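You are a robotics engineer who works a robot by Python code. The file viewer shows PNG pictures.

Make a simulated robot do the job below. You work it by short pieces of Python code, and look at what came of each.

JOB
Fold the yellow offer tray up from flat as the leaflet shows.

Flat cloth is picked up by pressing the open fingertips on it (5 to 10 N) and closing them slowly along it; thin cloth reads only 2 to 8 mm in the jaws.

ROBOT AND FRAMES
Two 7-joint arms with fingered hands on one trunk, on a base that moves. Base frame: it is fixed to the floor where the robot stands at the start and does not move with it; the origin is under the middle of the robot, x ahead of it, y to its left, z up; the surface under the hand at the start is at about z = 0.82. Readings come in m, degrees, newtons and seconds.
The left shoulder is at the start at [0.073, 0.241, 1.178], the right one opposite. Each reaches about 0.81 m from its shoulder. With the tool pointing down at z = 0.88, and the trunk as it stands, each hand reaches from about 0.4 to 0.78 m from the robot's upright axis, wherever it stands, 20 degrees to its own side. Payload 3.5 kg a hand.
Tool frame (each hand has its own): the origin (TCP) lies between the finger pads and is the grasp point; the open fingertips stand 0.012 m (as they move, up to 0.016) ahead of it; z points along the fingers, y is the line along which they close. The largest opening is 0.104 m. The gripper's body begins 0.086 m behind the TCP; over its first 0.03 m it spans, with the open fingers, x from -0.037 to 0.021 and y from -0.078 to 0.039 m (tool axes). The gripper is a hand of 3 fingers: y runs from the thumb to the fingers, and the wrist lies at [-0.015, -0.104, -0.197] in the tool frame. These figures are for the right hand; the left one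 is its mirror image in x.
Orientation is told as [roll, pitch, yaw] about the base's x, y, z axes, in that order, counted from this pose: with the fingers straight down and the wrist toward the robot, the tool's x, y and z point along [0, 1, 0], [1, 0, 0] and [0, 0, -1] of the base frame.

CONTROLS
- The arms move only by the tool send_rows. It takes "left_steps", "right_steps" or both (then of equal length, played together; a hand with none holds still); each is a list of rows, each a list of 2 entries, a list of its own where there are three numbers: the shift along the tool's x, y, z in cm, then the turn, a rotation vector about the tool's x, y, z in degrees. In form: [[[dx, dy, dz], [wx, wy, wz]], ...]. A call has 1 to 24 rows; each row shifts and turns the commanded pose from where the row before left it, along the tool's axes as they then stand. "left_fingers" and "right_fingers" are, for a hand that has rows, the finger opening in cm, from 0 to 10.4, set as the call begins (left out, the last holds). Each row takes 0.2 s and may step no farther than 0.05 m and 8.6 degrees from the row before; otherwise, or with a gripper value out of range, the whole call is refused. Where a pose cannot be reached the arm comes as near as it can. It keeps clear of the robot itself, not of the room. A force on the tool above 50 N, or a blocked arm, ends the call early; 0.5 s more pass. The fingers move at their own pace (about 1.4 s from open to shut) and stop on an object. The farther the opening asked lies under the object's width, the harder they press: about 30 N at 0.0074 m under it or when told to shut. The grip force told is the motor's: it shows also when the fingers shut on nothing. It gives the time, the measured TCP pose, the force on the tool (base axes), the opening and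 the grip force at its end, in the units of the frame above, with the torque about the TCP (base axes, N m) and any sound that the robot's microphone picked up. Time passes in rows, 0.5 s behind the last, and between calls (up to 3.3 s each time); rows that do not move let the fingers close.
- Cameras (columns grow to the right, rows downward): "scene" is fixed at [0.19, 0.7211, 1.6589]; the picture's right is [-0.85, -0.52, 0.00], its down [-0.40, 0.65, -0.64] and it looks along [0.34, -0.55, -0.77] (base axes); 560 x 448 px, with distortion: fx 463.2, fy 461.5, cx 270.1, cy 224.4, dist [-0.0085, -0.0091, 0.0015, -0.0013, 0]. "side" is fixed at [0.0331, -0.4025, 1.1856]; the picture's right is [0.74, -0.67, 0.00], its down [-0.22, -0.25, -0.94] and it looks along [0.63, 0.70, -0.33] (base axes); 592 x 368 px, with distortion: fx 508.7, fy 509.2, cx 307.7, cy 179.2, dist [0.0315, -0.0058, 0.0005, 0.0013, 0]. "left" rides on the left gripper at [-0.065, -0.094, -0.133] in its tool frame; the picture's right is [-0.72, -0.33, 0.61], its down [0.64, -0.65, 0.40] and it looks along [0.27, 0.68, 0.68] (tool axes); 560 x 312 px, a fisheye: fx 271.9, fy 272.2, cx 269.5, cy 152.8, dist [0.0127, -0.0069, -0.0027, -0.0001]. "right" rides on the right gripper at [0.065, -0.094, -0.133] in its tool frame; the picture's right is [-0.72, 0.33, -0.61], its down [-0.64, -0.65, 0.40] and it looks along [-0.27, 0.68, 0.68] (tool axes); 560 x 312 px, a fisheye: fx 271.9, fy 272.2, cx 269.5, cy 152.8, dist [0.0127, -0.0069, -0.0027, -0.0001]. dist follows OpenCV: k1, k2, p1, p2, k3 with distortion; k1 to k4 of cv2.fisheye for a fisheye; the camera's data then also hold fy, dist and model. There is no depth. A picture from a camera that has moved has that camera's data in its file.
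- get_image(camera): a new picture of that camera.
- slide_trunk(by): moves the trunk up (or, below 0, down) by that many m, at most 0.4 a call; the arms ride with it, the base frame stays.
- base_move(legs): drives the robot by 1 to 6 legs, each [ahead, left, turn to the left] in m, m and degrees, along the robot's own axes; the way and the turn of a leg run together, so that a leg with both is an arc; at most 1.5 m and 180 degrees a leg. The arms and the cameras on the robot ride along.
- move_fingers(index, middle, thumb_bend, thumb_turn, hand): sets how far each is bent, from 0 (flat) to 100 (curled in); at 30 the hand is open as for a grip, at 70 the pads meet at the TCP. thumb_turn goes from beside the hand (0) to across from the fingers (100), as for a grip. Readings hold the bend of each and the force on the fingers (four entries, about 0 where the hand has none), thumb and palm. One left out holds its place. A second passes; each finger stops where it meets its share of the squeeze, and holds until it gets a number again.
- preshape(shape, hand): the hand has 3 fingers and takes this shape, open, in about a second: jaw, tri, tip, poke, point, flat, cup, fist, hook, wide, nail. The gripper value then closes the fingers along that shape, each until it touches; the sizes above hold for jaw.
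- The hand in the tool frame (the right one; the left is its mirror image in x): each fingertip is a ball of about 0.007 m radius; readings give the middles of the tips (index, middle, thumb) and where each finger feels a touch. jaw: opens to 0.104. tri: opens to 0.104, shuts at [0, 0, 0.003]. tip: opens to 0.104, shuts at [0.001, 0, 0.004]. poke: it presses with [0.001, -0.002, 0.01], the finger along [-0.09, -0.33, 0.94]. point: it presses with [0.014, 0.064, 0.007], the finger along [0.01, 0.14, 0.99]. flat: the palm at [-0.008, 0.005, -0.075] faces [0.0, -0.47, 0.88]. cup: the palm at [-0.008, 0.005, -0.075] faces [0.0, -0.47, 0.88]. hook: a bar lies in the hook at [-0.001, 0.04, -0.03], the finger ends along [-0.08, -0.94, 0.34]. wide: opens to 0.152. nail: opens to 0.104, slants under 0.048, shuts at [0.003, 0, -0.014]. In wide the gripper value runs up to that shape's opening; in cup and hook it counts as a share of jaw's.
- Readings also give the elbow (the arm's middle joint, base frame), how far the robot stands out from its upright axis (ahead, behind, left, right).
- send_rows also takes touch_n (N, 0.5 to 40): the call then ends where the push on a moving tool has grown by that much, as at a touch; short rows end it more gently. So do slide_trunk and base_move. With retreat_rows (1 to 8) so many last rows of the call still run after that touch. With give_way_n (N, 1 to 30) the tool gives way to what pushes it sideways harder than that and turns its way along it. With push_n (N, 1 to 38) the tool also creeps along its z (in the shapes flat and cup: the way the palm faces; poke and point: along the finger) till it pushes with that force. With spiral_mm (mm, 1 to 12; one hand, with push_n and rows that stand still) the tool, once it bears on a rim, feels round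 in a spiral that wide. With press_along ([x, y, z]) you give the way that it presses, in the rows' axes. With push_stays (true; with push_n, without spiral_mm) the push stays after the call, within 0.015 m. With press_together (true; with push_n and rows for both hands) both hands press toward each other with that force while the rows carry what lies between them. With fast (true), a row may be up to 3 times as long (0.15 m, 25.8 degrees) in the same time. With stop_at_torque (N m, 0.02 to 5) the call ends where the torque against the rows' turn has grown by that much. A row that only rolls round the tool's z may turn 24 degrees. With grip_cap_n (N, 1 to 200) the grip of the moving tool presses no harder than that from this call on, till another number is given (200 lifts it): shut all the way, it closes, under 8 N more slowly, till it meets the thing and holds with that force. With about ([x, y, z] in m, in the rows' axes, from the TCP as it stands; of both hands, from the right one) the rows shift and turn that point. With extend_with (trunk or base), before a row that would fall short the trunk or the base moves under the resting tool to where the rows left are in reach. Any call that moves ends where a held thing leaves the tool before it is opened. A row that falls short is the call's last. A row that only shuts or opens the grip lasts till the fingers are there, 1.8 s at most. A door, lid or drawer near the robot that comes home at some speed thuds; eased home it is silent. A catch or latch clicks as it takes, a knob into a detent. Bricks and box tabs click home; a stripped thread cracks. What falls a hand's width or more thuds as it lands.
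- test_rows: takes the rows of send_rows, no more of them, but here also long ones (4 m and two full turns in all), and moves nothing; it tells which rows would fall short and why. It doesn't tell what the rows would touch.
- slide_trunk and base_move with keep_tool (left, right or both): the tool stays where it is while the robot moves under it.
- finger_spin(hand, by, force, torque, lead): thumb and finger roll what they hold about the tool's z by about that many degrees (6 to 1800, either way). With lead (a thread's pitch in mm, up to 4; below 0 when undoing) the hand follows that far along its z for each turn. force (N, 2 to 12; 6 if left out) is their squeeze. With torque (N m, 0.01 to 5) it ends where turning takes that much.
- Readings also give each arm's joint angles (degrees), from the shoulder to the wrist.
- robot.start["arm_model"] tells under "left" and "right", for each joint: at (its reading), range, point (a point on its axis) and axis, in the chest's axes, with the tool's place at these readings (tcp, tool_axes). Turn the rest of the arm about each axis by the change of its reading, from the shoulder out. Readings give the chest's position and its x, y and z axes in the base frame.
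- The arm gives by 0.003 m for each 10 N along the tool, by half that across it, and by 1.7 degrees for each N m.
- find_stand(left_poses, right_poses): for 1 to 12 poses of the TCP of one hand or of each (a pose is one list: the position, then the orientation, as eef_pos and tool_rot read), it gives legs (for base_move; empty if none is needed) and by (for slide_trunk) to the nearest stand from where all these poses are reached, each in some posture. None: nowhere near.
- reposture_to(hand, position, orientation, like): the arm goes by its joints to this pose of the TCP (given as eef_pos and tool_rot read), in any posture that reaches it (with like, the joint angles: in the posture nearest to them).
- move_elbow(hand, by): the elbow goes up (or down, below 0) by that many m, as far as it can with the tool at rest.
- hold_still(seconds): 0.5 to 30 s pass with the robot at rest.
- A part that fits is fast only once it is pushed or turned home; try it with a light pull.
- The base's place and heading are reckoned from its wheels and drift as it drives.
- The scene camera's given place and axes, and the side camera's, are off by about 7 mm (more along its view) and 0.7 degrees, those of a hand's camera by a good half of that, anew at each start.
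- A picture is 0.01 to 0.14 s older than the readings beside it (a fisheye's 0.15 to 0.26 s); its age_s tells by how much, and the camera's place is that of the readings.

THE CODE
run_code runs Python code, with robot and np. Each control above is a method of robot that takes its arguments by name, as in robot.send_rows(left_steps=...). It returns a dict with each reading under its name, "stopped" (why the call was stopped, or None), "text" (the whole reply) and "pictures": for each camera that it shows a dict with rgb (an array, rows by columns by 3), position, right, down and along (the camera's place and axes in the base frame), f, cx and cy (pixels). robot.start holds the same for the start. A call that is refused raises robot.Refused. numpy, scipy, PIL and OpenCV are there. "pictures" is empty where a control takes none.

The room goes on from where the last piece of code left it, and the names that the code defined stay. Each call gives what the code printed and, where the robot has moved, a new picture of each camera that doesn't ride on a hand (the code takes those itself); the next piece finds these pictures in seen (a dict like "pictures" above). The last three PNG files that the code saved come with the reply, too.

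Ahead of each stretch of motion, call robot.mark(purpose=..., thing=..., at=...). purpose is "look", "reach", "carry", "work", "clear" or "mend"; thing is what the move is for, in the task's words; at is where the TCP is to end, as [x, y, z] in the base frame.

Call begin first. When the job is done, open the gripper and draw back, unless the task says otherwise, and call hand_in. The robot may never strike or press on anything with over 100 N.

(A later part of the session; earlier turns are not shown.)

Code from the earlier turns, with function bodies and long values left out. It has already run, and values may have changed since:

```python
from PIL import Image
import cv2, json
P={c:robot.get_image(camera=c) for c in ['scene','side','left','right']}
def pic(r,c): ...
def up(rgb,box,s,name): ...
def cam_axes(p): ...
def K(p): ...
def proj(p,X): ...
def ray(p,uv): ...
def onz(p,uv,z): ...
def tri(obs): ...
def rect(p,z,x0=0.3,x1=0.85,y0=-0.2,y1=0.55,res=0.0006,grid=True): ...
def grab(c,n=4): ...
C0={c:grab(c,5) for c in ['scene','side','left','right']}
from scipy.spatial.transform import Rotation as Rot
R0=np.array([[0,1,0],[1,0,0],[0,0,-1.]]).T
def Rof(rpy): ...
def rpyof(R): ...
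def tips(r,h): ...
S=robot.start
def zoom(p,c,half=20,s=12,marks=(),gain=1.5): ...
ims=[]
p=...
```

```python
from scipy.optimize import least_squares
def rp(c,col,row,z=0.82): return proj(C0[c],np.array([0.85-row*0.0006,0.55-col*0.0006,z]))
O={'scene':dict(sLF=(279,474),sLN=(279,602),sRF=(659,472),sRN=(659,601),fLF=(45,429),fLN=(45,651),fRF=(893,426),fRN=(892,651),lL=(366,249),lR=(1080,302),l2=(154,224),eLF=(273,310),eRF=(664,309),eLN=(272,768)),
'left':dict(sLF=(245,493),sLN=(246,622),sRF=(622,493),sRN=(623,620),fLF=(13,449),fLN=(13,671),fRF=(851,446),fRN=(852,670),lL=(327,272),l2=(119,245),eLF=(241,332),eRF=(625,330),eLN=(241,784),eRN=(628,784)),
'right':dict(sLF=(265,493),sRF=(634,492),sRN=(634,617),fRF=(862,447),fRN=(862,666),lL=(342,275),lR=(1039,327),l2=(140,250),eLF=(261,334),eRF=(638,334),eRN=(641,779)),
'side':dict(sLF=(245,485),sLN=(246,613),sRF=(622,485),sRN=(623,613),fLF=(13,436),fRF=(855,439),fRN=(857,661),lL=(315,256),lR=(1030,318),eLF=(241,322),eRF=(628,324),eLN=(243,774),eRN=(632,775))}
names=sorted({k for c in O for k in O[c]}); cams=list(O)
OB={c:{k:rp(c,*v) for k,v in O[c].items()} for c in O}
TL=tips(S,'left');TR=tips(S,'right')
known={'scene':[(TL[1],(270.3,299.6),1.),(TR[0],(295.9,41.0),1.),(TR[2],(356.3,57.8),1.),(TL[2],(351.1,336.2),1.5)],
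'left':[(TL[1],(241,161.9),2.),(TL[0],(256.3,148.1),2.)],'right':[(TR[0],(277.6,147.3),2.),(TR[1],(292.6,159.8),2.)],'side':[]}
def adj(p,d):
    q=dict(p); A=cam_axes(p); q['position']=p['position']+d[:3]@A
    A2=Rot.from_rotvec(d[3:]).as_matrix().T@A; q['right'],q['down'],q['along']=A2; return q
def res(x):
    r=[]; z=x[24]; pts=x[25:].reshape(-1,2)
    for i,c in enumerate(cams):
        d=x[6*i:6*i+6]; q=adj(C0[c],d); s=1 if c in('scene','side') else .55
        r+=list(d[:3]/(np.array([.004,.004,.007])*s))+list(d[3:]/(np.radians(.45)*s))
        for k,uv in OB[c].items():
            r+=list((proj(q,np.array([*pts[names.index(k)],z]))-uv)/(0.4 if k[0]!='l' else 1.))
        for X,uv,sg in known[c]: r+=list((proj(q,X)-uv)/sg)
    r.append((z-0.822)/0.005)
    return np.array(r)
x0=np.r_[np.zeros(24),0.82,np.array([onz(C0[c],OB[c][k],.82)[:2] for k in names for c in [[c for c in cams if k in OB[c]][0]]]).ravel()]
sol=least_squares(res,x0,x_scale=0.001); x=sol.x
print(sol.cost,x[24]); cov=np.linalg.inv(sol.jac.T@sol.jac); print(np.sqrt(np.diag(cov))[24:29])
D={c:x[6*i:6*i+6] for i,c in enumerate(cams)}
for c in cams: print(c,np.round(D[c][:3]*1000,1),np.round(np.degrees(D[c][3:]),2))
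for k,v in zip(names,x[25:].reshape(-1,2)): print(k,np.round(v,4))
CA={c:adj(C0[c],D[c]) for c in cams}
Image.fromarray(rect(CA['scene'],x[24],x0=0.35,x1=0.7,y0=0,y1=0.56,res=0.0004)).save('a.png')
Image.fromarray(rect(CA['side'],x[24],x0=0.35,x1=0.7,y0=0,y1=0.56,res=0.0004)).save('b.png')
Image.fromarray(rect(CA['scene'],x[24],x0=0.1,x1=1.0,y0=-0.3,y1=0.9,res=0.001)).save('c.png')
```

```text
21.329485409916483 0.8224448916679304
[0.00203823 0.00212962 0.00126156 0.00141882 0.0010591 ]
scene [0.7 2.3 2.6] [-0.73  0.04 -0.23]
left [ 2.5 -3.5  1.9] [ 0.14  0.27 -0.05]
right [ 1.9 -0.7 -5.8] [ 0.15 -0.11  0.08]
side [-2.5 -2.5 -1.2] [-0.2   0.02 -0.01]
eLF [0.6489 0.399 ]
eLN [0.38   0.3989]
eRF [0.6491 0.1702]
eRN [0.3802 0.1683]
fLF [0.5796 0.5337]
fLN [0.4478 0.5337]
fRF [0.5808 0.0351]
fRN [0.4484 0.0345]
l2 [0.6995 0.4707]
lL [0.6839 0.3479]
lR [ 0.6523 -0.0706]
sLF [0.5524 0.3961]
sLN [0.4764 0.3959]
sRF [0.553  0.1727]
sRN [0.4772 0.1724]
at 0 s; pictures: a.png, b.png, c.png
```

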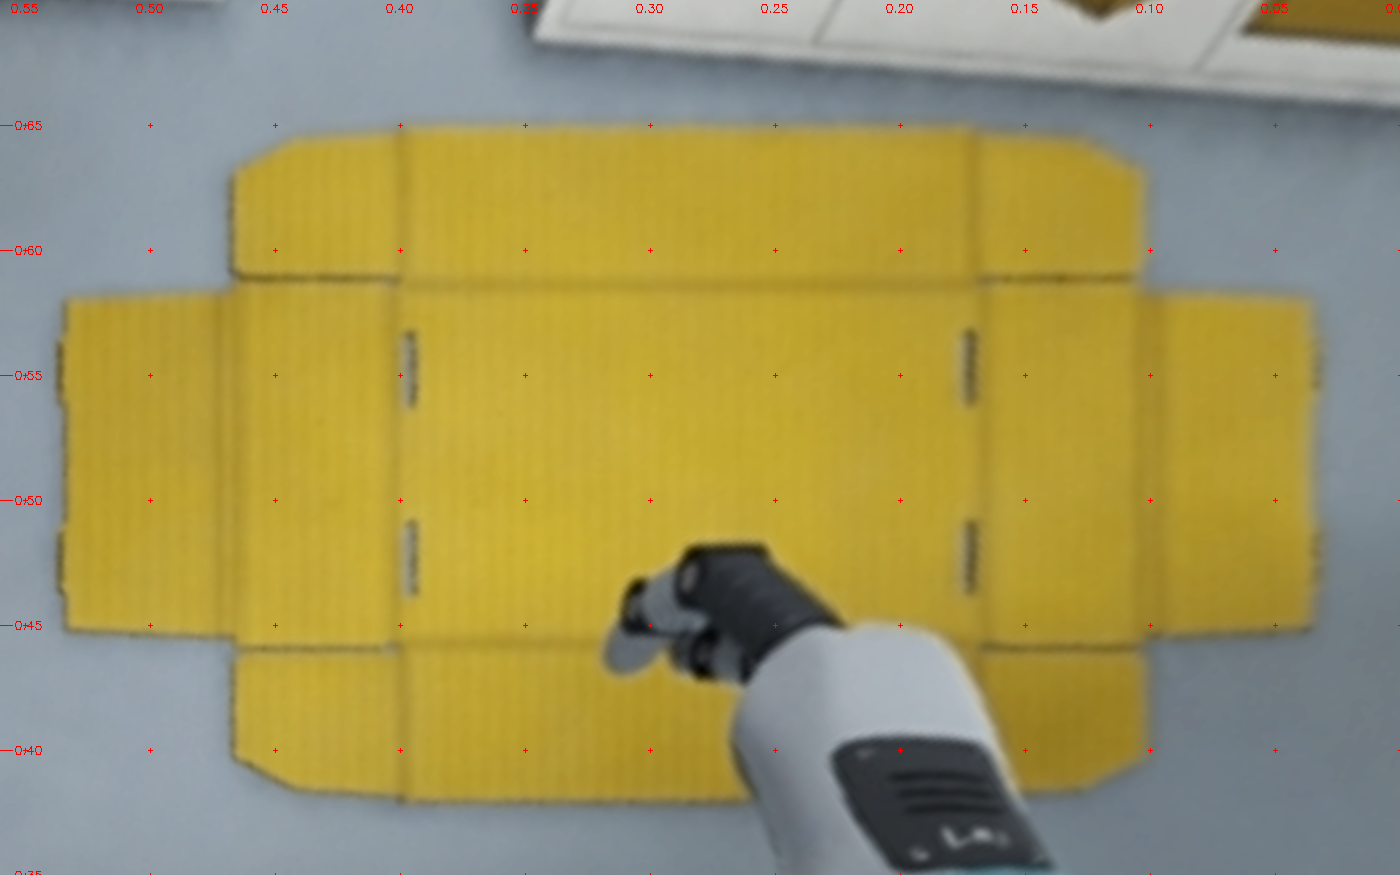

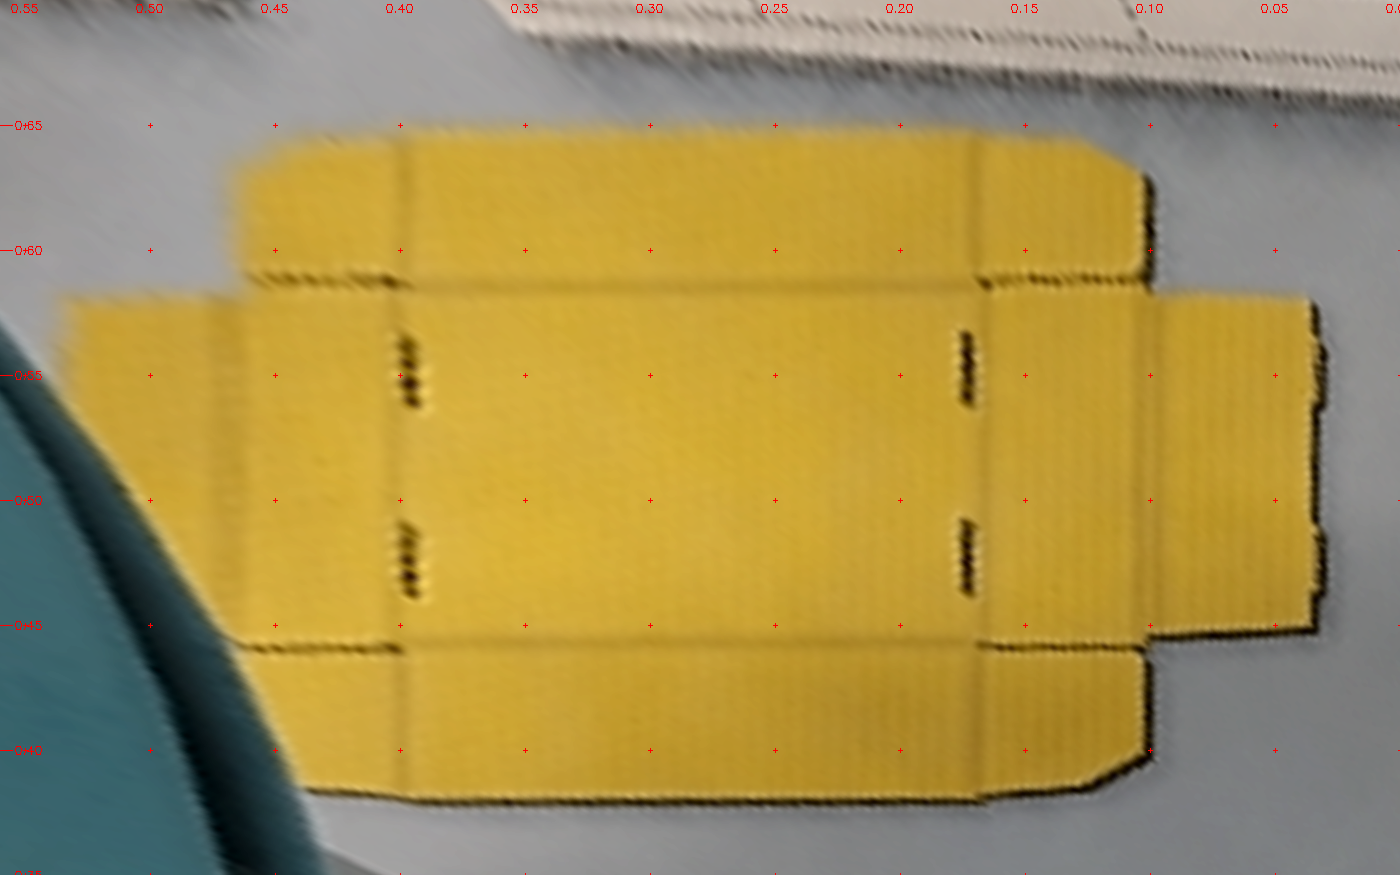

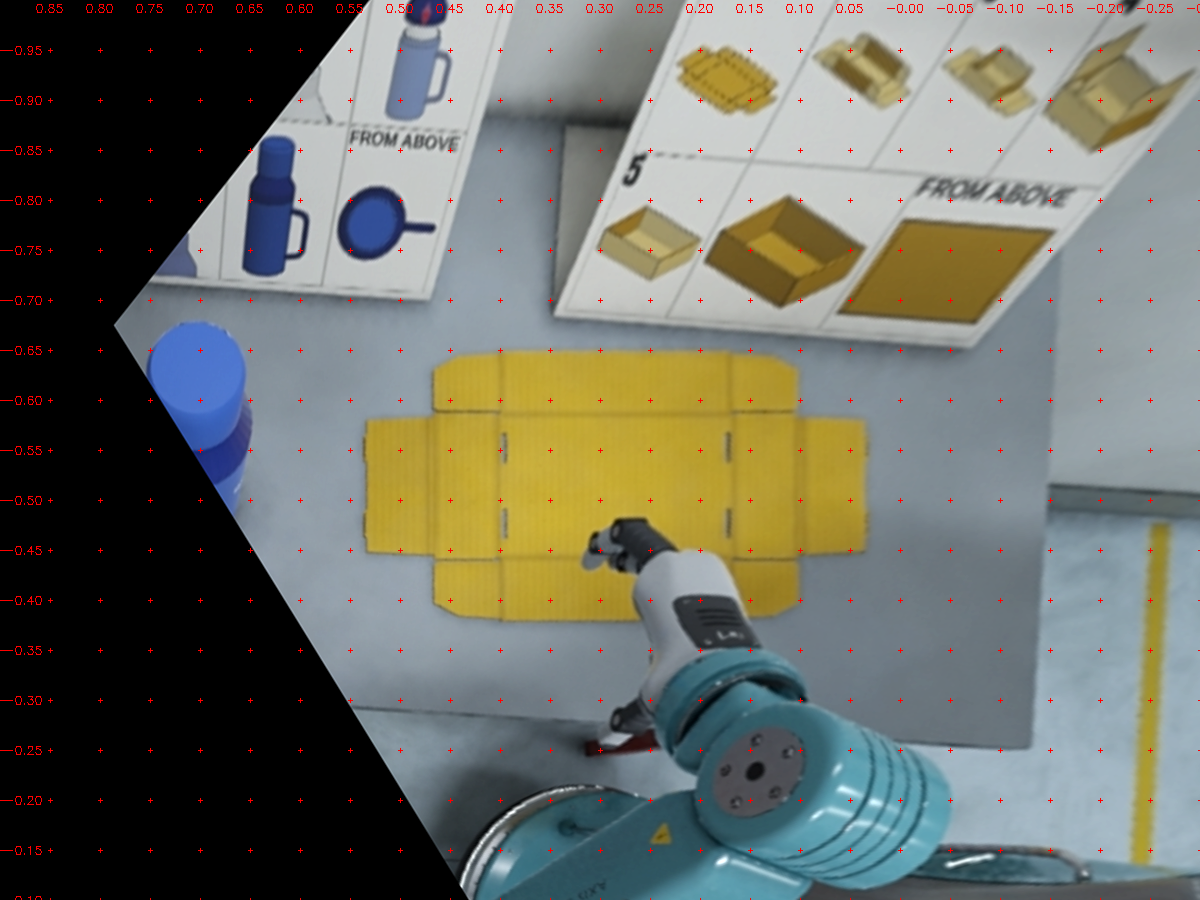

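```python
up(np.clip(C0['scene']['rgb']*1.4,0,255).astype(np.uint8),(0,0,560,448),2.4,'a.png')
up(np.clip(C0['left']['rgb']*1.4,0,255).astype(np.uint8),(0,0,560,312),2.6,'b.png')
# leaflet top corners
print(tri([(CA['scene'],(227.5,49)),(CA['side'],(555.5,73.5))]))
for z in [1.0,1.05,1.1]: print(onz(CA['scene'],(62,419),z), onz(CA['scene'],(30,419),z))
print(onz(CA['left'],(160,255),0.82),onz(CA['left'],(160,305),0.82),onz(CA['left'],(150,240),0.82))
print(robot.find_stand(left_poses=[[0.5,0.40,0.83,0,0,-20],[0.65,0.36,0.84,0,20,0],[0.51,0.45,0.88,0,0,-90]],right_poses=[[0.5,0.17,0.83,0,0,20],[0.51,0.1,0.88,0,0,90],[0.38,0.25,0.85,0,-20,0]])['text'])
```

```text
(array([ 0.79813347, -0.08169126,  1.08254399]), [array([-0.1, -0.9]), array([-1. ,  1.2])])
[0.52950122 0.70370486 1.        ] [0.56654853 0.72677368 1.        ]
[0.50355195 0.70500729 1.05      ] [0.53777327 0.72631642 1.05      ]
[0.47760268 0.70630973 1.1       ] [0.50899802 0.72585915 1.1       ]
[0.60394912 0.96662933 0.82      ] [0.46177149 1.00388604 0.82      ] [0.68237929 1.01451209 0.82      ]
legs: [[-0.075, 0.15, 0.0]]
by: -0.2
at 0 s; pictures: scene, side, a.png, b.png
```

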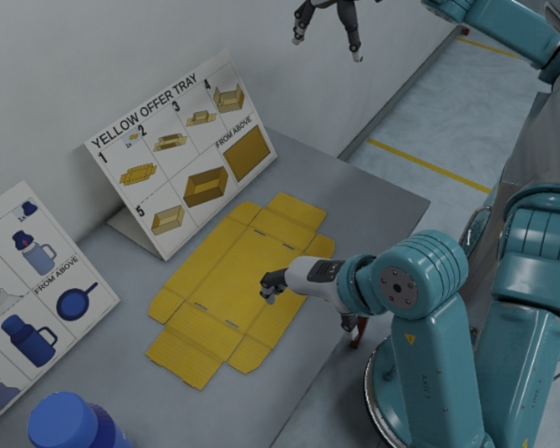

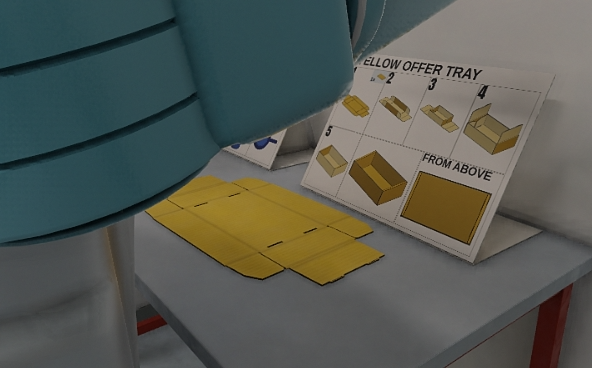

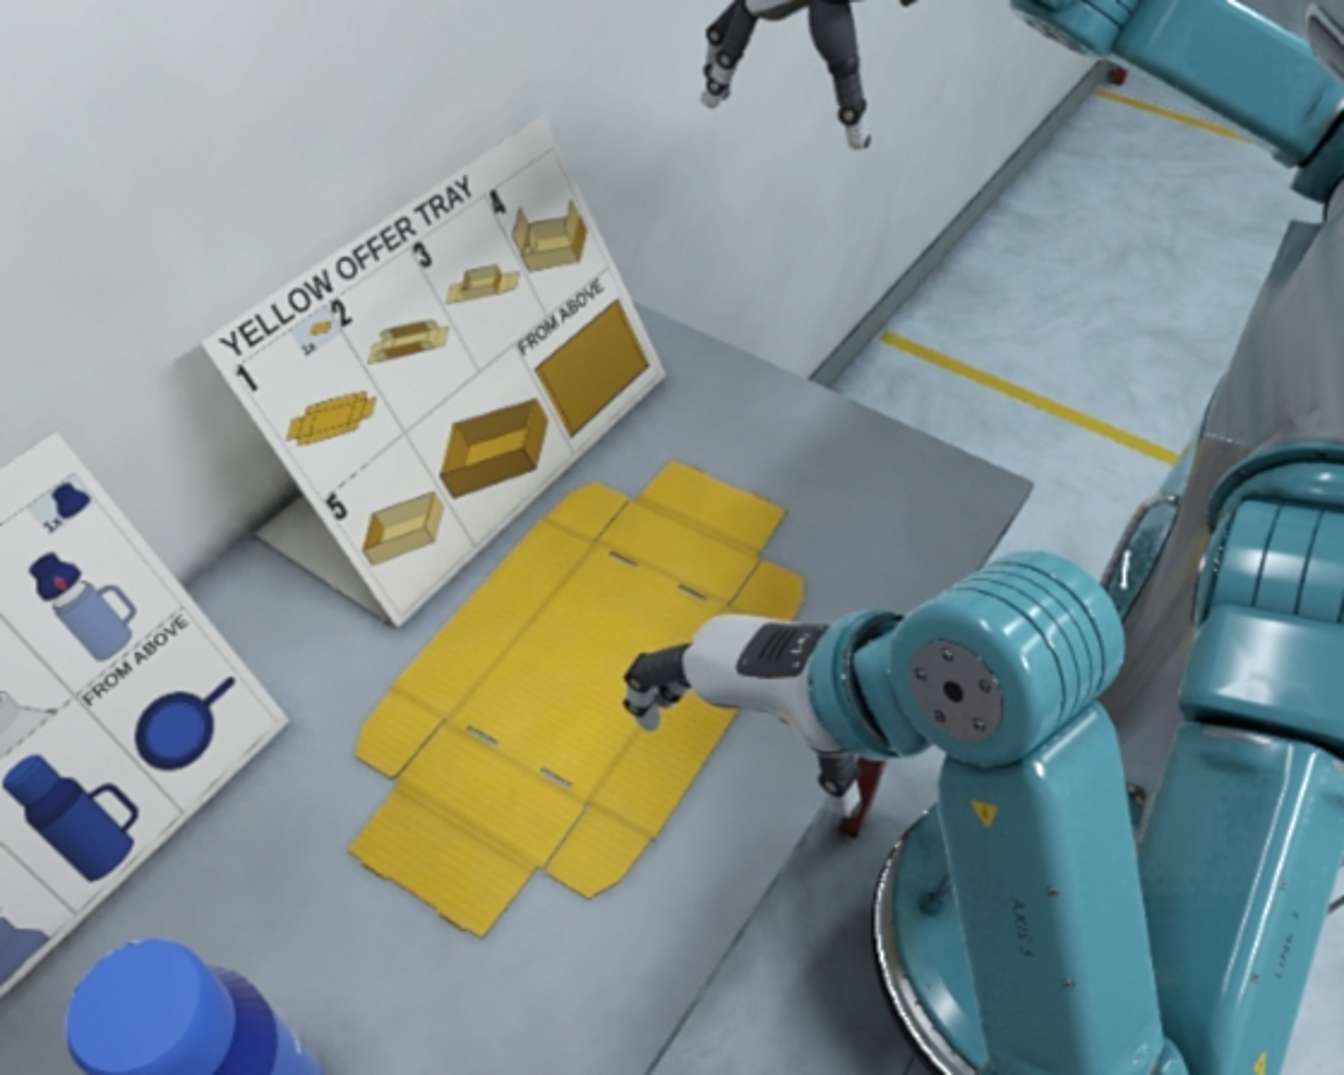

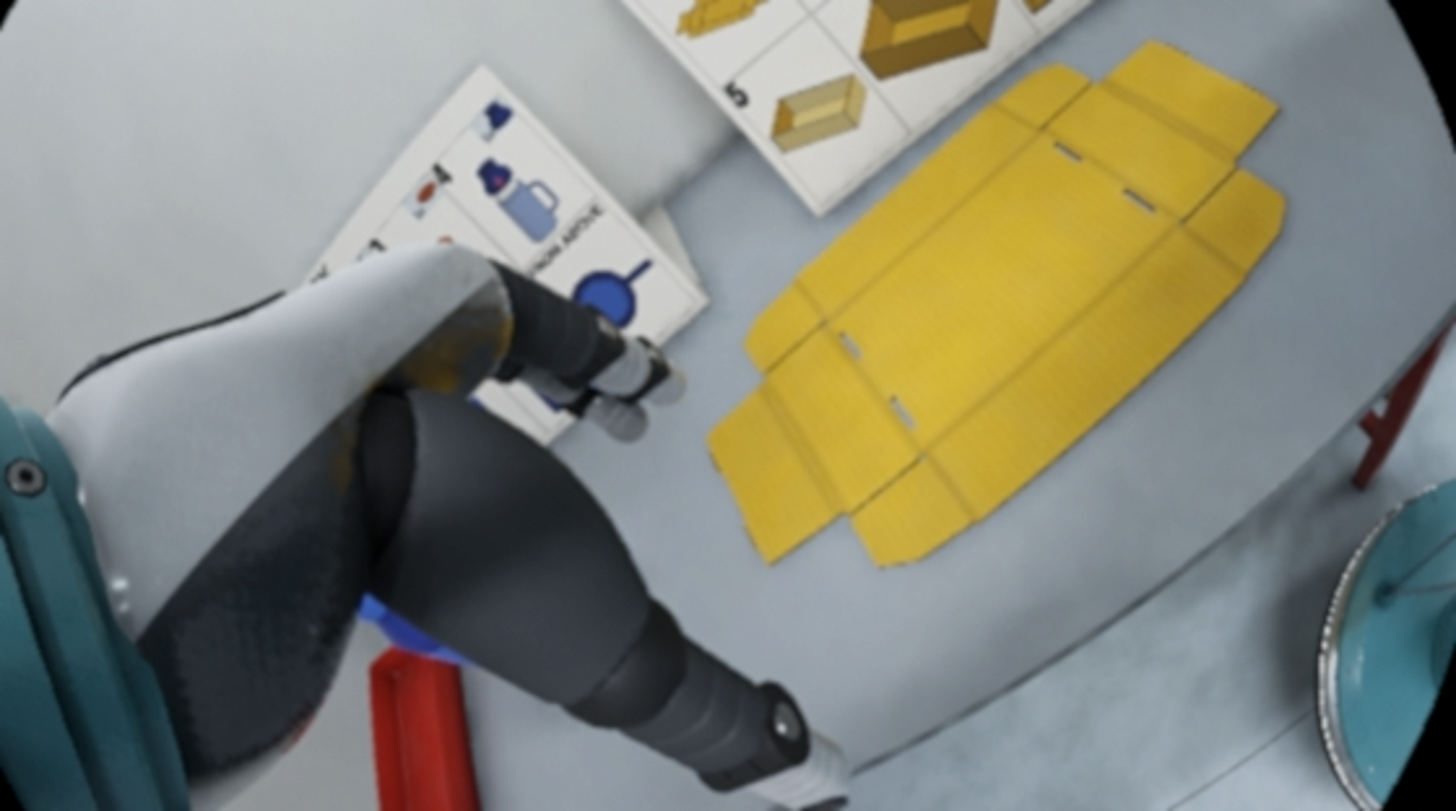

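```python
AM=robot.start['arm_model']
def fk(h,q,chest,Rc):
    m=AM[h]; R=np.eye(3); t=np.zeros(3); pts=[]
    for i in range(7):
        p=np.array(m['point'][i]); a=np.array(m['axis'][i]); a=a/np.linalg.norm(a)
        pts.append(R@p+t)
        Ri=Rot.from_rotvec(a*np.radians(q[i]-m['at'][i])).as_matrix()
        t=t+R@(p-Ri@p); R=R@Ri
    tcp=R@np.array(m['tcp'])+t; Rt=R@np.array(m['tool_axes']).T
    return chest+Rc@tcp, Rc@Rt, chest+np.array(pts)@Rc.T
def chest_of(r): return np.array(r['chest position']),np.array(r['chest axes']).T
ch,Rc=chest_of(S)
for h in ['left','right']:
    p,R,pts=fk(h,S[h+'_joint angles'],ch,Rc); print(p,rpyof(R)); print(np.round(pts,3))
def ik(h,p,R,chest,Rc,q0,w=0.002):
    lo,hi=np.array(AM[h]['range']).T; q0=np.clip(q0,lo+1,hi-1)
    def f(q):
        pp,RR,_=fk(h,q,chest,Rc)
        return np.r_[(pp-p)*100,Rot.from_matrix(RR@R.T).as_rotvec()*30,w*(q-q0)]
    s=least_squares(f,q0,bounds=(lo,hi),max_nfev=60)
    e=f(s.x); return s.x,np.linalg.norm(e[:3])/100,np.degrees(np.linalg.norm(e[3:6])/30)
rng=np.random.default_rng(0)
def allik(h,p,rpy,chest,Rc,n=12):
    lo,hi=np.array(AM[h]['range']).T; out=[]
    for i in range(n):
        q,e1,e2=ik(h,np.array(p),Rof(rpy),chest,Rc,rng.uniform(lo,hi)*0.7)
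        if e1<0.002 and e2<1: out.append((np.round(q),np.round(fk(h,q,chest,Rc)[2][3],2),round(min((q-lo).min(),(hi-q).min()))))
    return sorted(out,key=lambda o:-o[2])
ch2=ch+np.array([-0.03,0.25,0])
for p,rpy in [([.51,.2,.83],[0,0,0]),([.51,.2,.83],[0,0,30]),([.51,.05,.83],[0,0,90]),([.39,.25,.83],[0,-25,0]),([.63,.25,.83],[0,25,0])]:
    print(p,rpy)
    for o in allik('right',p,rpy,ch2,Rc)[:4]: print('   ',o)
```

```text
[0.30030169 0.43221552 1.09543083] [-0.07257461  0.00039397  0.07044028]
[[0.073 0.174 1.179]
 [0.073 0.241 1.179]
 [0.06  0.321 1.14 ]
 [0.045 0.521 1.069]
 [0.1   0.516 1.144]
 [0.196 0.447 1.293]
 [0.229 0.447 1.249]]
[0.5035602  0.01810527 1.22349382] [-0.00668799  0.00430445 -0.00434309]
[[ 0.073 -0.173  1.179]
 [ 0.073 -0.24   1.179]
 [ 0.161 -0.243  1.199]
 [ 0.364 -0.225  1.263]
 [ 0.394 -0.155  1.316]
 [ 0.399  0.003  1.421]
 [ 0.432  0.003  1.377]]
[0.51, 0.2, 0.83] [0, 0, 0]
    (array([  90.,   20., -108.,   96.,   39.,  -68.,   94.]), array([ 0.33, -0.07,  1.13]), 39)
    (array([  90.,   20., -109.,   96.,   40.,  -68.,   95.]), array([ 0.33, -0.07,  1.13]), 38)
    (array([ 65.,  21., -76.,  96.,  24., -82.,  72.]), array([ 0.29, -0.07,  1.02]), 33)
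    (array([ 53.,  16., -61.,  96.,  14., -86.,  60.]), array([ 0.26, -0.05,  0.98]), 29)
[0.51, 0.2, 0.83] [0, 0, 30]
    (array([ 44.,  15., -42.,  96.,  25., -76.,  16.]), array([ 0.23, -0.05,  0.95]), 38)
    (array([  97.,   25., -117.,   96.,   46.,  -41.,   68.]), array([ 0.33, -0.09,  1.16]), 30)
    (array([ 31.,  -7., -17.,  96.,   7., -83., -10.]), array([0.18, 0.05, 0.91]), 16)
    (array([ 29., -15.,  -9.,  96.,   1., -84., -20.]), array([0.17, 0.09, 0.92]), 8)
[0.51, 0.05, 0.83] [0, 0, 90]
    (array([ 85.,  40., -96.,  70., -57.,  57., 104.]), array([ 0.28, -0.16,  1.12]), 51)
    (array([ 70.,  39., -70.,  70., -76.,  68., 109.]), array([ 0.27, -0.16,  1.07]), 47)
    (array([  51.,   25.,  -27.,   70., -108.,   91.,  109.]), array([ 0.25, -0.11,  0.99]), 24)
    (array([  51.,   24.,  -26.,   70., -109.,   92.,  108.]), array([ 0.25, -0.1 ,  0.99]), 23)
[0.39, 0.25, 0.83] [0, -25, 0]
    (array([ 16.,   8., -62., 117., -43., -82.,  58.]), array([ 0.1 , -0.01,  0.88]), 27)
    (array([ 22.,  11., -67., 117., -40., -86.,  63.]), array([ 0.12, -0.02,  0.89]), 27)
    (array([  15.,    7.,  -61.,  117.,  136.,   81., -123.]), array([ 0.09, -0.  ,  0.88]), 27)
    (array([ 19.,   9., -64., 117., -42., -83.,  60.]), array([ 0.11, -0.01,  0.88]), 27)
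[0.63, 0.25, 0.83] [0, 25, 0]
at 0 s; pictures: none, as the robot has not moved
```

```python
def show(r,keys=('eef_pos','tool_rot','contact_force','gripper_width','finger forces','joint angles','elbow')):
    print('t',r['t'],'stopped',r['stopped'])
    for h in ['left','right']:
        print(' ',h,{k:r.get(h+'_'+k) for k in keys})
    for l in r['text'].split('\n'):
        if not l.startswith(('left_','right_','t:','trunk travel','stands','chest','robot x')): print('   >',l)
robot.mark(purpose='reach',thing='yellow offer tray',at=[0.50,0.30,1.15])
r=robot.base_move(legs=[[0,0.275,0]]); print(r['text'])
if r['stopped'] is None:
    r=robot.slide_trunk(by=-0.07); print(r['text'])
```

```text
t: 2.2
left_eef_pos: [0.2958, 0.7062, 1.0955]
left_tool_rot: [0.0, -0.1, 0.5]
left_contact_force: [0.2, 0.1, 0.0]
left_wrist_torque: [-0.04, 0.02, -0.02]
left_gripper_width: 0.1037
left_grasp_force: 0.0
left_shape: jaw
left_bend: [30.0, 30.0, 30.0, 97.0]
left_finger forces: [0.1, 0.1, 0.0, 0.1, 0.1, 0.0]
left_fingertips: [[-0.0049, 0.0584, 0.003], [0.0106, 0.0591, 0.0044], [-0.0002, -0.0592, 0.0016]]
left_joint angles: [-10.5, 62.9, 70.8, 137.2, 88.3, -108.7, 22.5]
left_elbow: [0.0399, 0.7941, 1.0703]
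right_eef_pos: [0.5019, 0.2937, 1.2223]
right_tool_rot: [0.0, 0.0, 0.5]
right_contact_force: [-0.2, 0.4, -0.8]
right_wrist_torque: [-0.02, -0.01, 0.0]
right_gripper_width: 0.1035
right_grasp_force: 0.1
right_shape: jaw
right_bend: [30.0, 30.0, 30.0, 97.0]
right_finger forces: [0.1, 0.0, 0.1, 0.1, 0.0, 0.0]
right_fingertips: [[0.0058, 0.0574, 0.0034], [-0.011, 0.0588, 0.0046], [0.0003, -0.0588, 0.002]]
right_joint angles: [111.7, 1.7, -57.6, 82.8, 59.4, -115.2, 67.1]
right_elbow: [0.3625, 0.0457, 1.2606]
trunk travel left (down, up): [-0.275, 0.479]
robot x, y, heading: [0.0021, 0.2698, 0.2]
stands out: [0.579, 0.24, 0.587, 0.306]
chest position: [0.0506, 0.2711, 1.181]
chest axes: [[0.9889, 0.0075, -0.1482], [-0.0077, 1.0, -0.0005], [0.1482, 0.0016, 0.989]]
t: 3.6
left_eef_pos: [0.2966, 0.7057, 1.0248]
left_tool_rot: [0.0, -0.1, 0.5]
left_contact_force: [-0.5, -1.1, 0.2]
left_wrist_torque: [0.02, 0.0, -0.01]
left_gripper_width: 0.1037
left_grasp_force: 0.0
left_shape: jaw
left_bend: [30.0, 30.0, 30.0, 97.0]
left_finger forces: [0.0, 0.1, 0.0, 0.1, 0.0, 0.0]
left_fingertips: [[-0.0049, 0.0584, 0.003], [0.0106, 0.0591, 0.0044], [-0.0002, -0.0592, 0.0016]]
left_joint angles: [-2.5, 59.1, 73.1, 139.5, 90.4, -115.0, 21.6]
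left_elbow: [0.0639, 0.7841, 0.9806]
right_eef_pos: [0.501, 0.2917, 1.1523]
right_tool_rot: [0.0, -0.1, 0.5]
right_contact_force: [0.0, 0.3, -0.1]
right_wrist_torque: [0.0, -0.01, 0.03]
right_gripper_width: 0.1035
right_grasp_force: 0.2
right_shape: jaw
right_bend: [30.0, 30.0, 30.0, 97.0]
right_finger forces: [0.1, 0.1, 0.0, 0.0, 0.1, 0.0]
right_fingertips: [[0.0058, 0.0574, 0.0034], [-0.011, 0.0588, 0.0046], [0.0003, -0.0588, 0.002]]
right_joint angles: [117.8, 3.8, -60.6, 88.3, 65.2, -115.1, 73.1]
right_elbow: [0.3826, 0.0417, 1.2046]
trunk travel left (down, up): [-0.205, 0.549]
robot x, y, heading: [0.002, 0.2703, 0.2]
stands out: [0.579, 0.24, 0.578, 0.307]
chest position: [0.0753, 0.2715, 1.1143]
chest axes: [[0.9771, 0.0074, -0.2129], [-0.0076, 1.0, 0.0], [0.2128, 0.0016, 0.9771]]
at 4 s; pictures: scene, side
```

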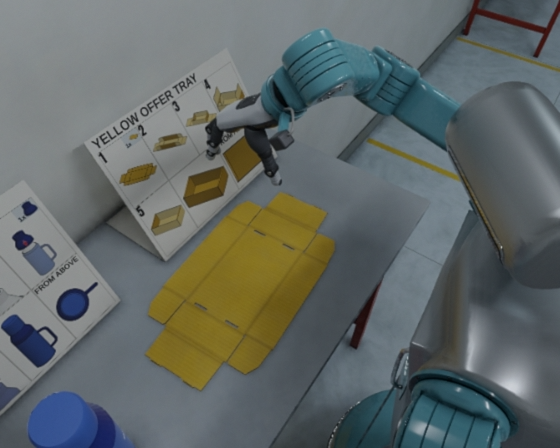

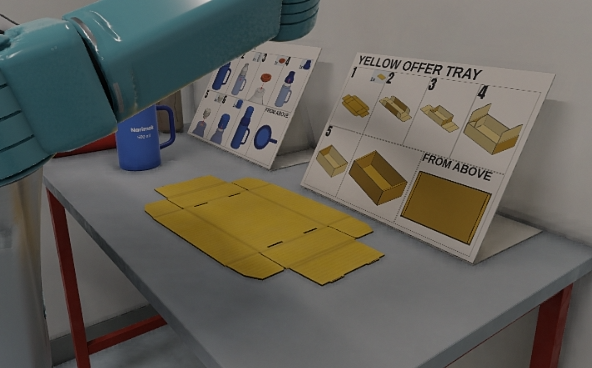

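```python
def G(c,n=3): return adj(grab(c,n),D[c])
p=G('scene'); uv=proj(p,tips(r,'right'))
Image.fromarray(np.hstack([zoom(p,uv[0],marks=uv),zoom(p,uv[2],marks=uv)])).save('c.png')
cal=[(tips(r,'right'),p)]
r=robot.preshape(shape='nail',hand='right'); 
r=robot.preshape(shape='poke',hand='left'); print(r['text'])
p=G('scene'); uv=proj(p,tips(r,'right'))
Image.fromarray(zoom(p,uv.mean(0)+[0,-20],60,8,marks=uv)).save('a.png')
a=np.vstack([G('left')['rgb'],G('right')['rgb']])
up(np.clip(a*1.4,0,255).astype(np.uint8),(0,0,560,624),2,'b.png')
```

```text
t: 6.3
left_eef_pos: [0.2965, 0.7056, 1.0246]
left_tool_rot: [0.0, -0.1, 0.5]
left_contact_force: [-0.3, 0.3, -0.1]
left_wrist_torque: [-0.03, -0.02, 0.01]
left_gripper_width: 0.0001
left_grasp_force: 0.1
left_shape: poke
left_bend: [65.0, 92.0, 100.0, 94.0]
left_finger forces: [0.0, 0.1, 0.0, 0.0, 0.0, 0.1]
left_fingertips: [[-0.0007, 0.0071, 0.0048], [0.0093, -0.0036, -0.0458], [-0.011, 0.0007, -0.0386]]
left_joint angles: [-2.5, 59.1, 73.1, 139.5, 90.4, -115.0, 21.6]
left_elbow: [0.0639, 0.7841, 0.9806]
right_eef_pos: [0.5012, 0.2917, 1.1519]
right_tool_rot: [0.0, 0.0, 0.5]
right_contact_force: [0.5, -0.5, -1.3]
right_wrist_torque: [0.0, 0.0, 0.0]
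right_gripper_width: 0.0978
right_grasp_force: 0.1
right_shape: nail
right_bend: [31.0, 93.0, 30.0, 97.0]
right_finger forces: [0.0, 0.0, 0.1, 0.1, 0.0, 0.1]
right_fingertips: [[0.0003, 0.0581, 0.0017], [-0.0093, -0.0046, -0.0473], [0.0003, -0.0588, 0.002]]
right_joint angles: [117.7, 3.8, -60.6, 88.2, 65.2, -115.1, 73.1]
right_elbow: [0.3826, 0.0417, 1.2046]
trunk travel left (down, up): [-0.205, 0.549]
robot x, y, heading: [0.0021, 0.2703, 0.2]
stands out: [0.571, 0.24, 0.578, 0.307]
chest position: [0.0753, 0.2715, 1.1142]
chest axes: [[0.9771, 0.0074, -0.2128], [-0.0076, 1.0, 0.0], [0.2128, 0.0016, 0.9771]]
at 9 s; pictures: scene, side, c.png, a.png, b.png
```

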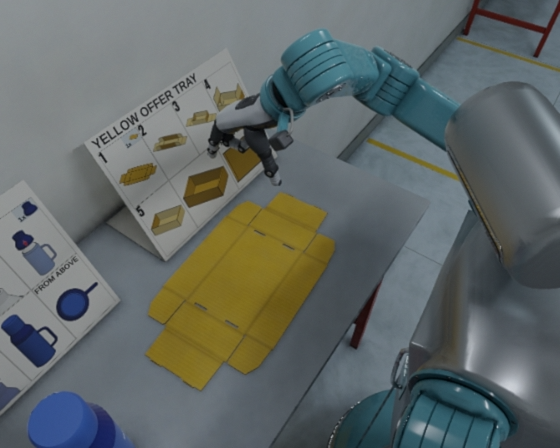

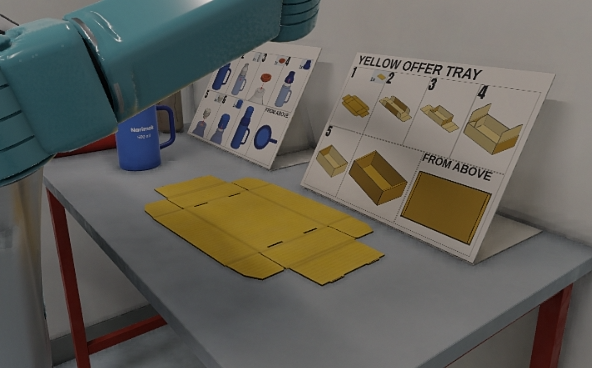

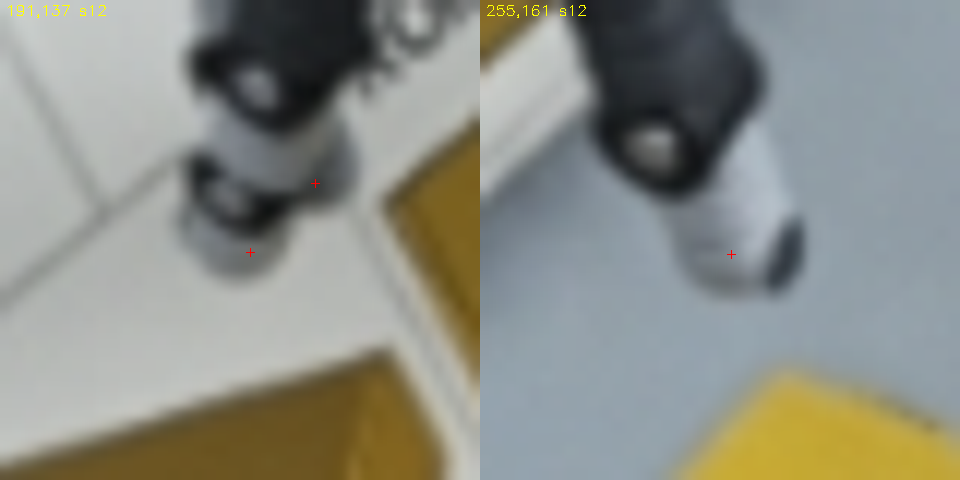

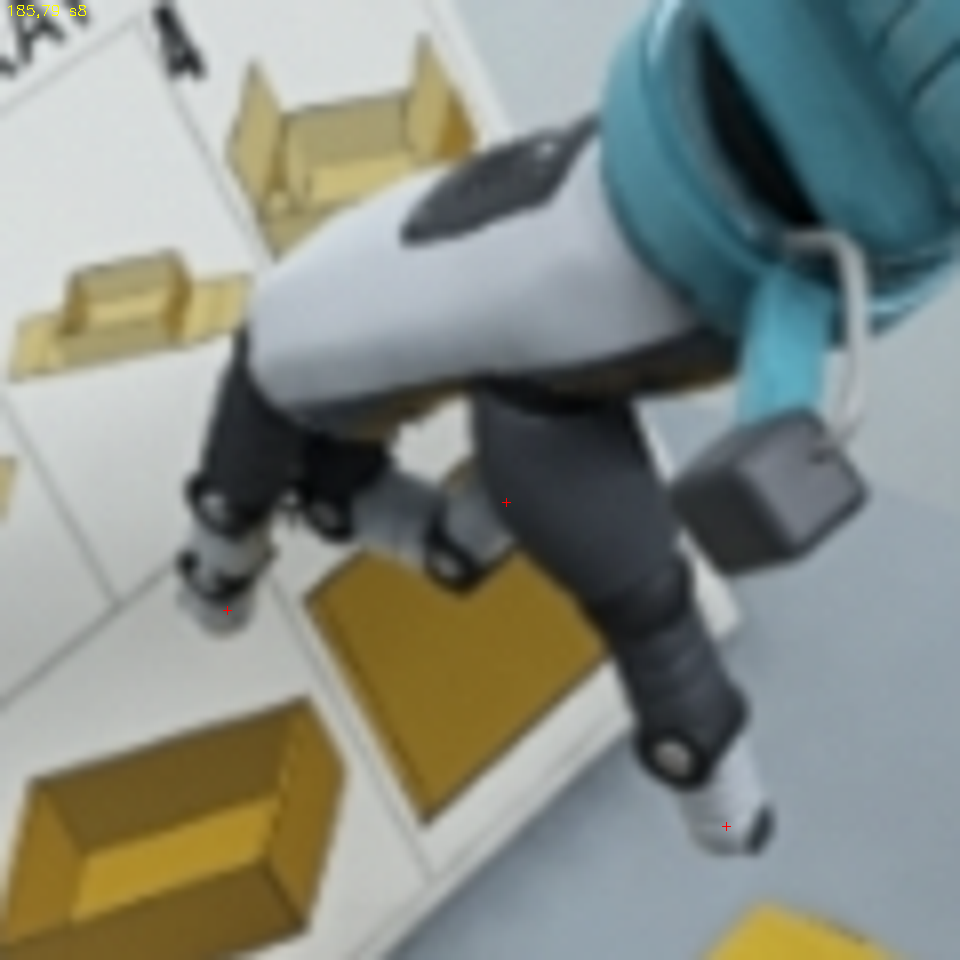

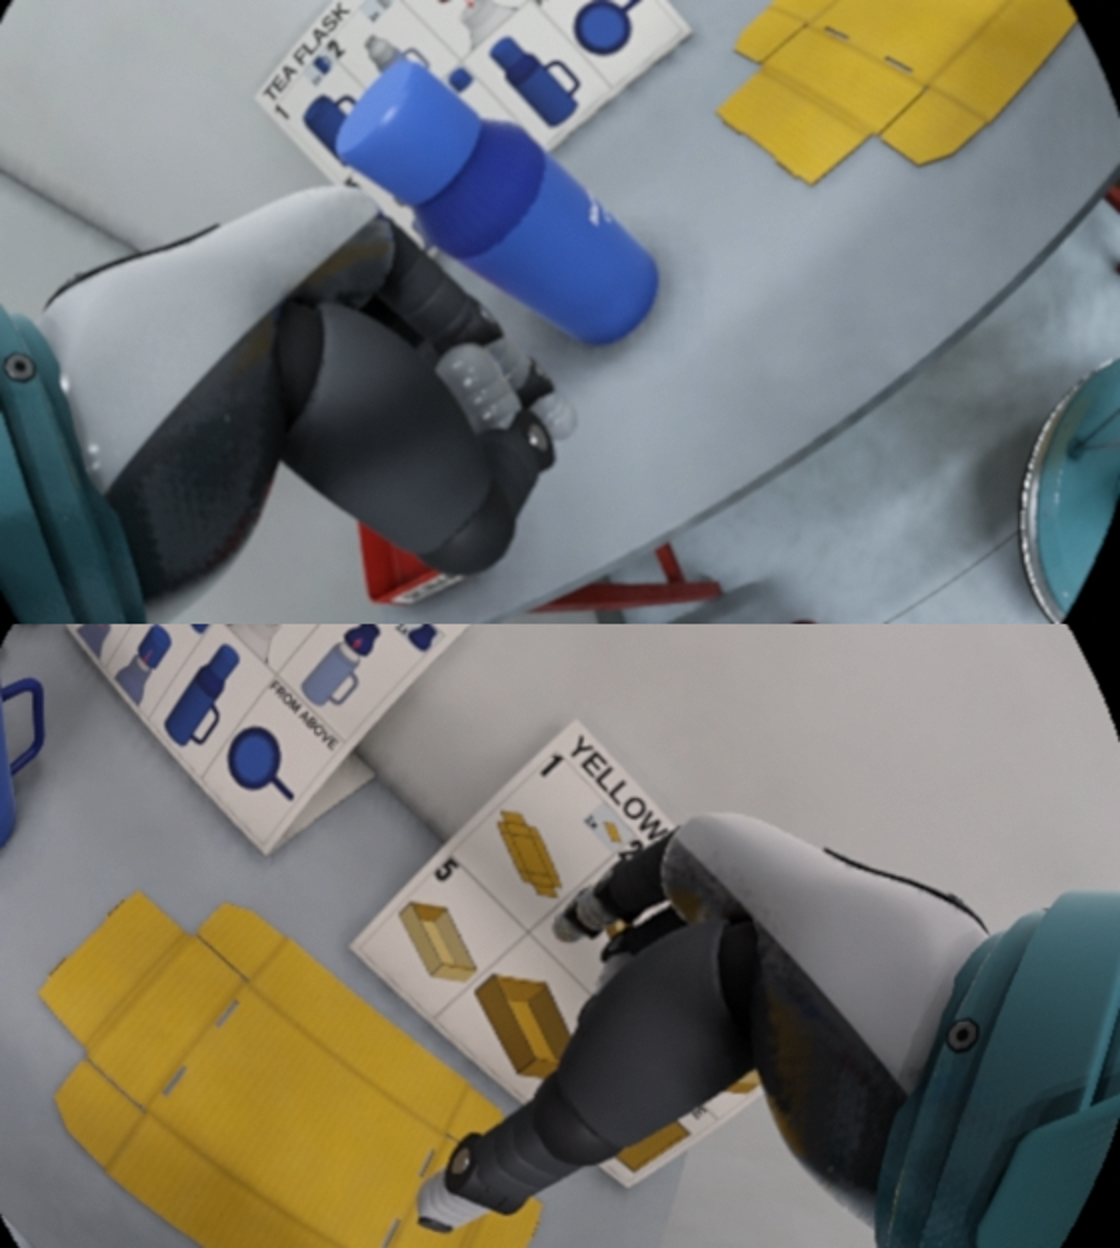

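```python
from scipy.spatial.transform import Slerp
from scipy.interpolate import PchipInterpolator
last=r
def meas(h,r=None):
    r=r or last; return np.array(r[h+'_eef_pos']),Rof(r[h+'_tool_rot'])
cmd={h:meas(h) for h in ['left','right']}
def pose(p,rpy): return (np.array(p,float),Rof(rpy) if np.shape(rpy)==(3,) else np.array(rpy))
def path(start,wps,step=0.035,ang=7.0,n=None,smooth=True):
    W=[start]+list(wps)
    d=[max(np.linalg.norm(b[0]-a[0])/step,np.degrees(Rot.from_matrix(a[1].T@b[1]).magnitude())/ang,1e-3) for a,b in zip(W,W[1:])]
    s=np.r_[0,np.cumsum(d)]; n=n or max(1,int(np.ceil(s[-1]*(1.12 if smooth and len(W)>2 else 1))))
    t=np.linspace(0,s[-1],n+1)[1:]; Pp=np.array([w[0] for w in W])
    ps=PchipInterpolator(s,Pp)(t) if smooth and len(W)>2 else np.array([np.interp(t,s,Pp[:,i]) for i in range(3)]).T
    Rs=Slerp(s,Rot.from_matrix([w[1] for w in W]))(np.minimum(t,s[-1])).as_matrix()
    return list(zip(ps,Rs))
def rows(start,ps):
    out=[];p,R=start
    for q,Q in ps:
        out.append([list(np.round(R.T@(q-p)*100,4)),list(np.round(np.degrees(Rot.from_matrix(R.T@Q).as_rotvec()),4))]); p,R=q,Q
    return [[[float(v) for v in a],[float(v) for v in b]] for a,b in out]
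def pad(ps,n,start): return list(ps)+[ps[-1] if ps else start]*(n-len(ps))
def mk(L,R):
    n=max(len(L or []),len(R or [])); kw={}
    if L is not None: kw['left_steps']=rows(cmd['left'],pad(L,n,cmd['left']))
    if R is not None: kw['right_steps']=rows(cmd['right'],pad(R,n,cmd['right']))
    return kw
def test(L=None,R=None): print(robot.test_rows(**mk(L,R))['text'])
def go(L=None,R=None,quiet=False,**kw):
    global last
    r=robot.send_rows(**mk(L,R),**kw); last=r
    for h,ps in (('left',L),('right',R)):
        if ps is None: continue
        m=meas(h)
        if r['stopped'] is None and 'push_n' not in kw and 'give_way_n' not in kw:
            cmd[h]=ps[-1]; e=m[0]-cmd[h][0]; ea=np.degrees(Rot.from_matrix(m[1]@cmd[h][1].T).as_rotvec())
            if not quiet: print(h,'err mm',np.round(e*1000,1),'deg',np.round(ea,1))
        else: cmd[h]=m
    if not quiet: show(r)
    return r
SPH=[((-.005,.02,-.10),.025),((-.008,-.02,-.12),.033),((-.01,-.05,-.14),.038),((-.015,-.08,-.17),.045),((-.015,-.104,-.197),.058),((.068,-.10,-.14),.024),((0,-.045,-.085),.022),((0,-.04,-.04),.014),((0,.04,-.06),.014),((0,0,-.01),.015)]
def sph(h,ps):
    m=np.array([-1 if h=='left' else 1,1,1]); return np.array([ps[0]+ps[1]@(np.array(c)*m) for c,_ in SPH]),np.array([r for _,r in SPH])
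def gap(a,b):
    A,ra=sph('left',a);B,rb=sph('right',b); d=np.linalg.norm(A[:,None]-B[None],axis=2)-ra[:,None]-rb[None]
    return round(d.min(),3),tuple(int(i) for i in np.unravel_index(d.argmin(),d.shape))
HL=pose([0.515,0.372,0.85],[0,0,-55])
for q in [pose([.39,.22,.82],[0,-10,5]),pose([.50,.22,.86],[0,-10,5]),pose([.63,.21,.82],[0,10,5]),pose([.53,.21,.86],[0,0,5])]: print(gap(pose([0.515,0.372,0.835],[0,0,-55]),q))
Lp=path(cmd['left'],[pose([0.34,0.56,1.0],[0,0,-20]),pose([0.47,0.41,0.92],[0,0,-48]),HL])
Rp=path(cmd['right'],[pose([0.44,0.22,1.0],[0,-5,3]),pose([0.395,0.22,0.85],[0,-10,3])],n=len(Lp))
print(len(Lp),min(gap(a,b) for a,b in zip(Lp,Rp)))
test(Lp,Rp)
```

```text
(np.float64(0.139), (8, 8))
(np.float64(0.093), (8, 8))
(np.float64(0.049), (0, 5))
(np.float64(0.1), (1, 5))
15 (np.float64(0.121), (5, 5))
left hand would fall short: row 2, 3, 4, 5 (row 2: joint 4 at its end (1 is at the shoulder); short by 0.022 m and 3.0 degrees; another posture of the arm reaches the last pose; with extend_with the robot looks for a place from which the rows are in reach)
left fingertips at the last pose, as now bent (base frame): [[0.512, 0.369, 0.847], [0.518, 0.379, 0.897], [0.506, 0.37, 0.891]]
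right fingertips at the last pose, as now bent (base frame): [[0.453, 0.224, 0.859], [0.384, 0.211, 0.896], [0.338, 0.218, 0.838]]
at 11 s; pictures: scene, side
```

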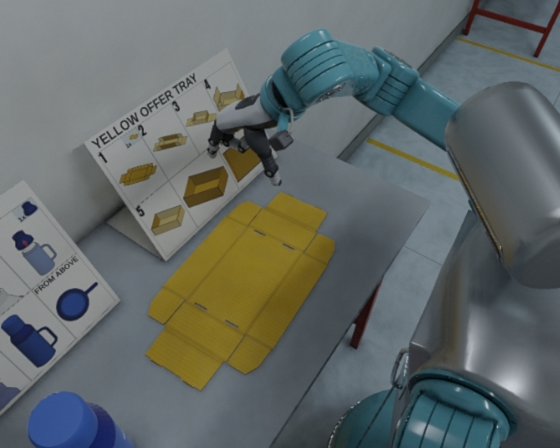

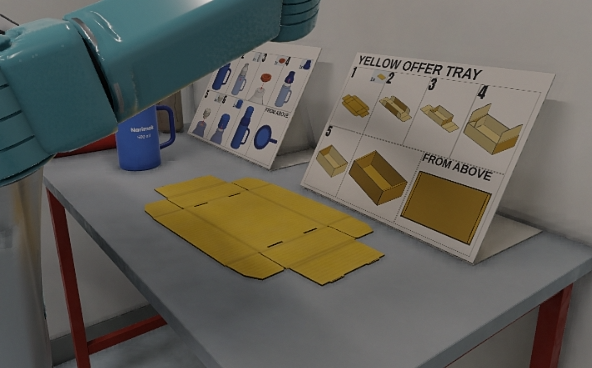

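```python
Lp=path(cmd['left'],[pose([0.35,0.635,1.015],[0,0,-12]),pose([0.41,0.54,0.985],[0,0,-30]),pose([0.485,0.41,0.92],[0,0,-50]),HL])
Rp=path(cmd['right'],[pose([0.45,0.22,1.0],[0,-5,3]),pose([0.40,0.22,0.85],[0,-10,3])],n=len(Lp))
def flask(h,ps):
    A,ra=sph(h,ps); return (np.hypot(A[:,0]-0.51,A[:,1]-0.705)-0.05-ra).min()
print(len(Lp),min(gap(a,b) for a,b in zip(Lp,Rp)),min(flask('left',a) for a in Lp))
test(Lp,Rp)
```

```text
15 (np.float64(0.129), (5, 5)) 0.08012005064108801
every row is in reach
left fingertips at the last pose, as now bent (base frame): [[0.512, 0.369, 0.847], [0.518, 0.38, 0.897], [0.506, 0.37, 0.891]]
right fingertips at the last pose, as now bent (base frame): [[0.458, 0.224, 0.859], [0.389, 0.212, 0.896], [0.343, 0.218, 0.838]]
at 13 s; pictures: scene, side
```

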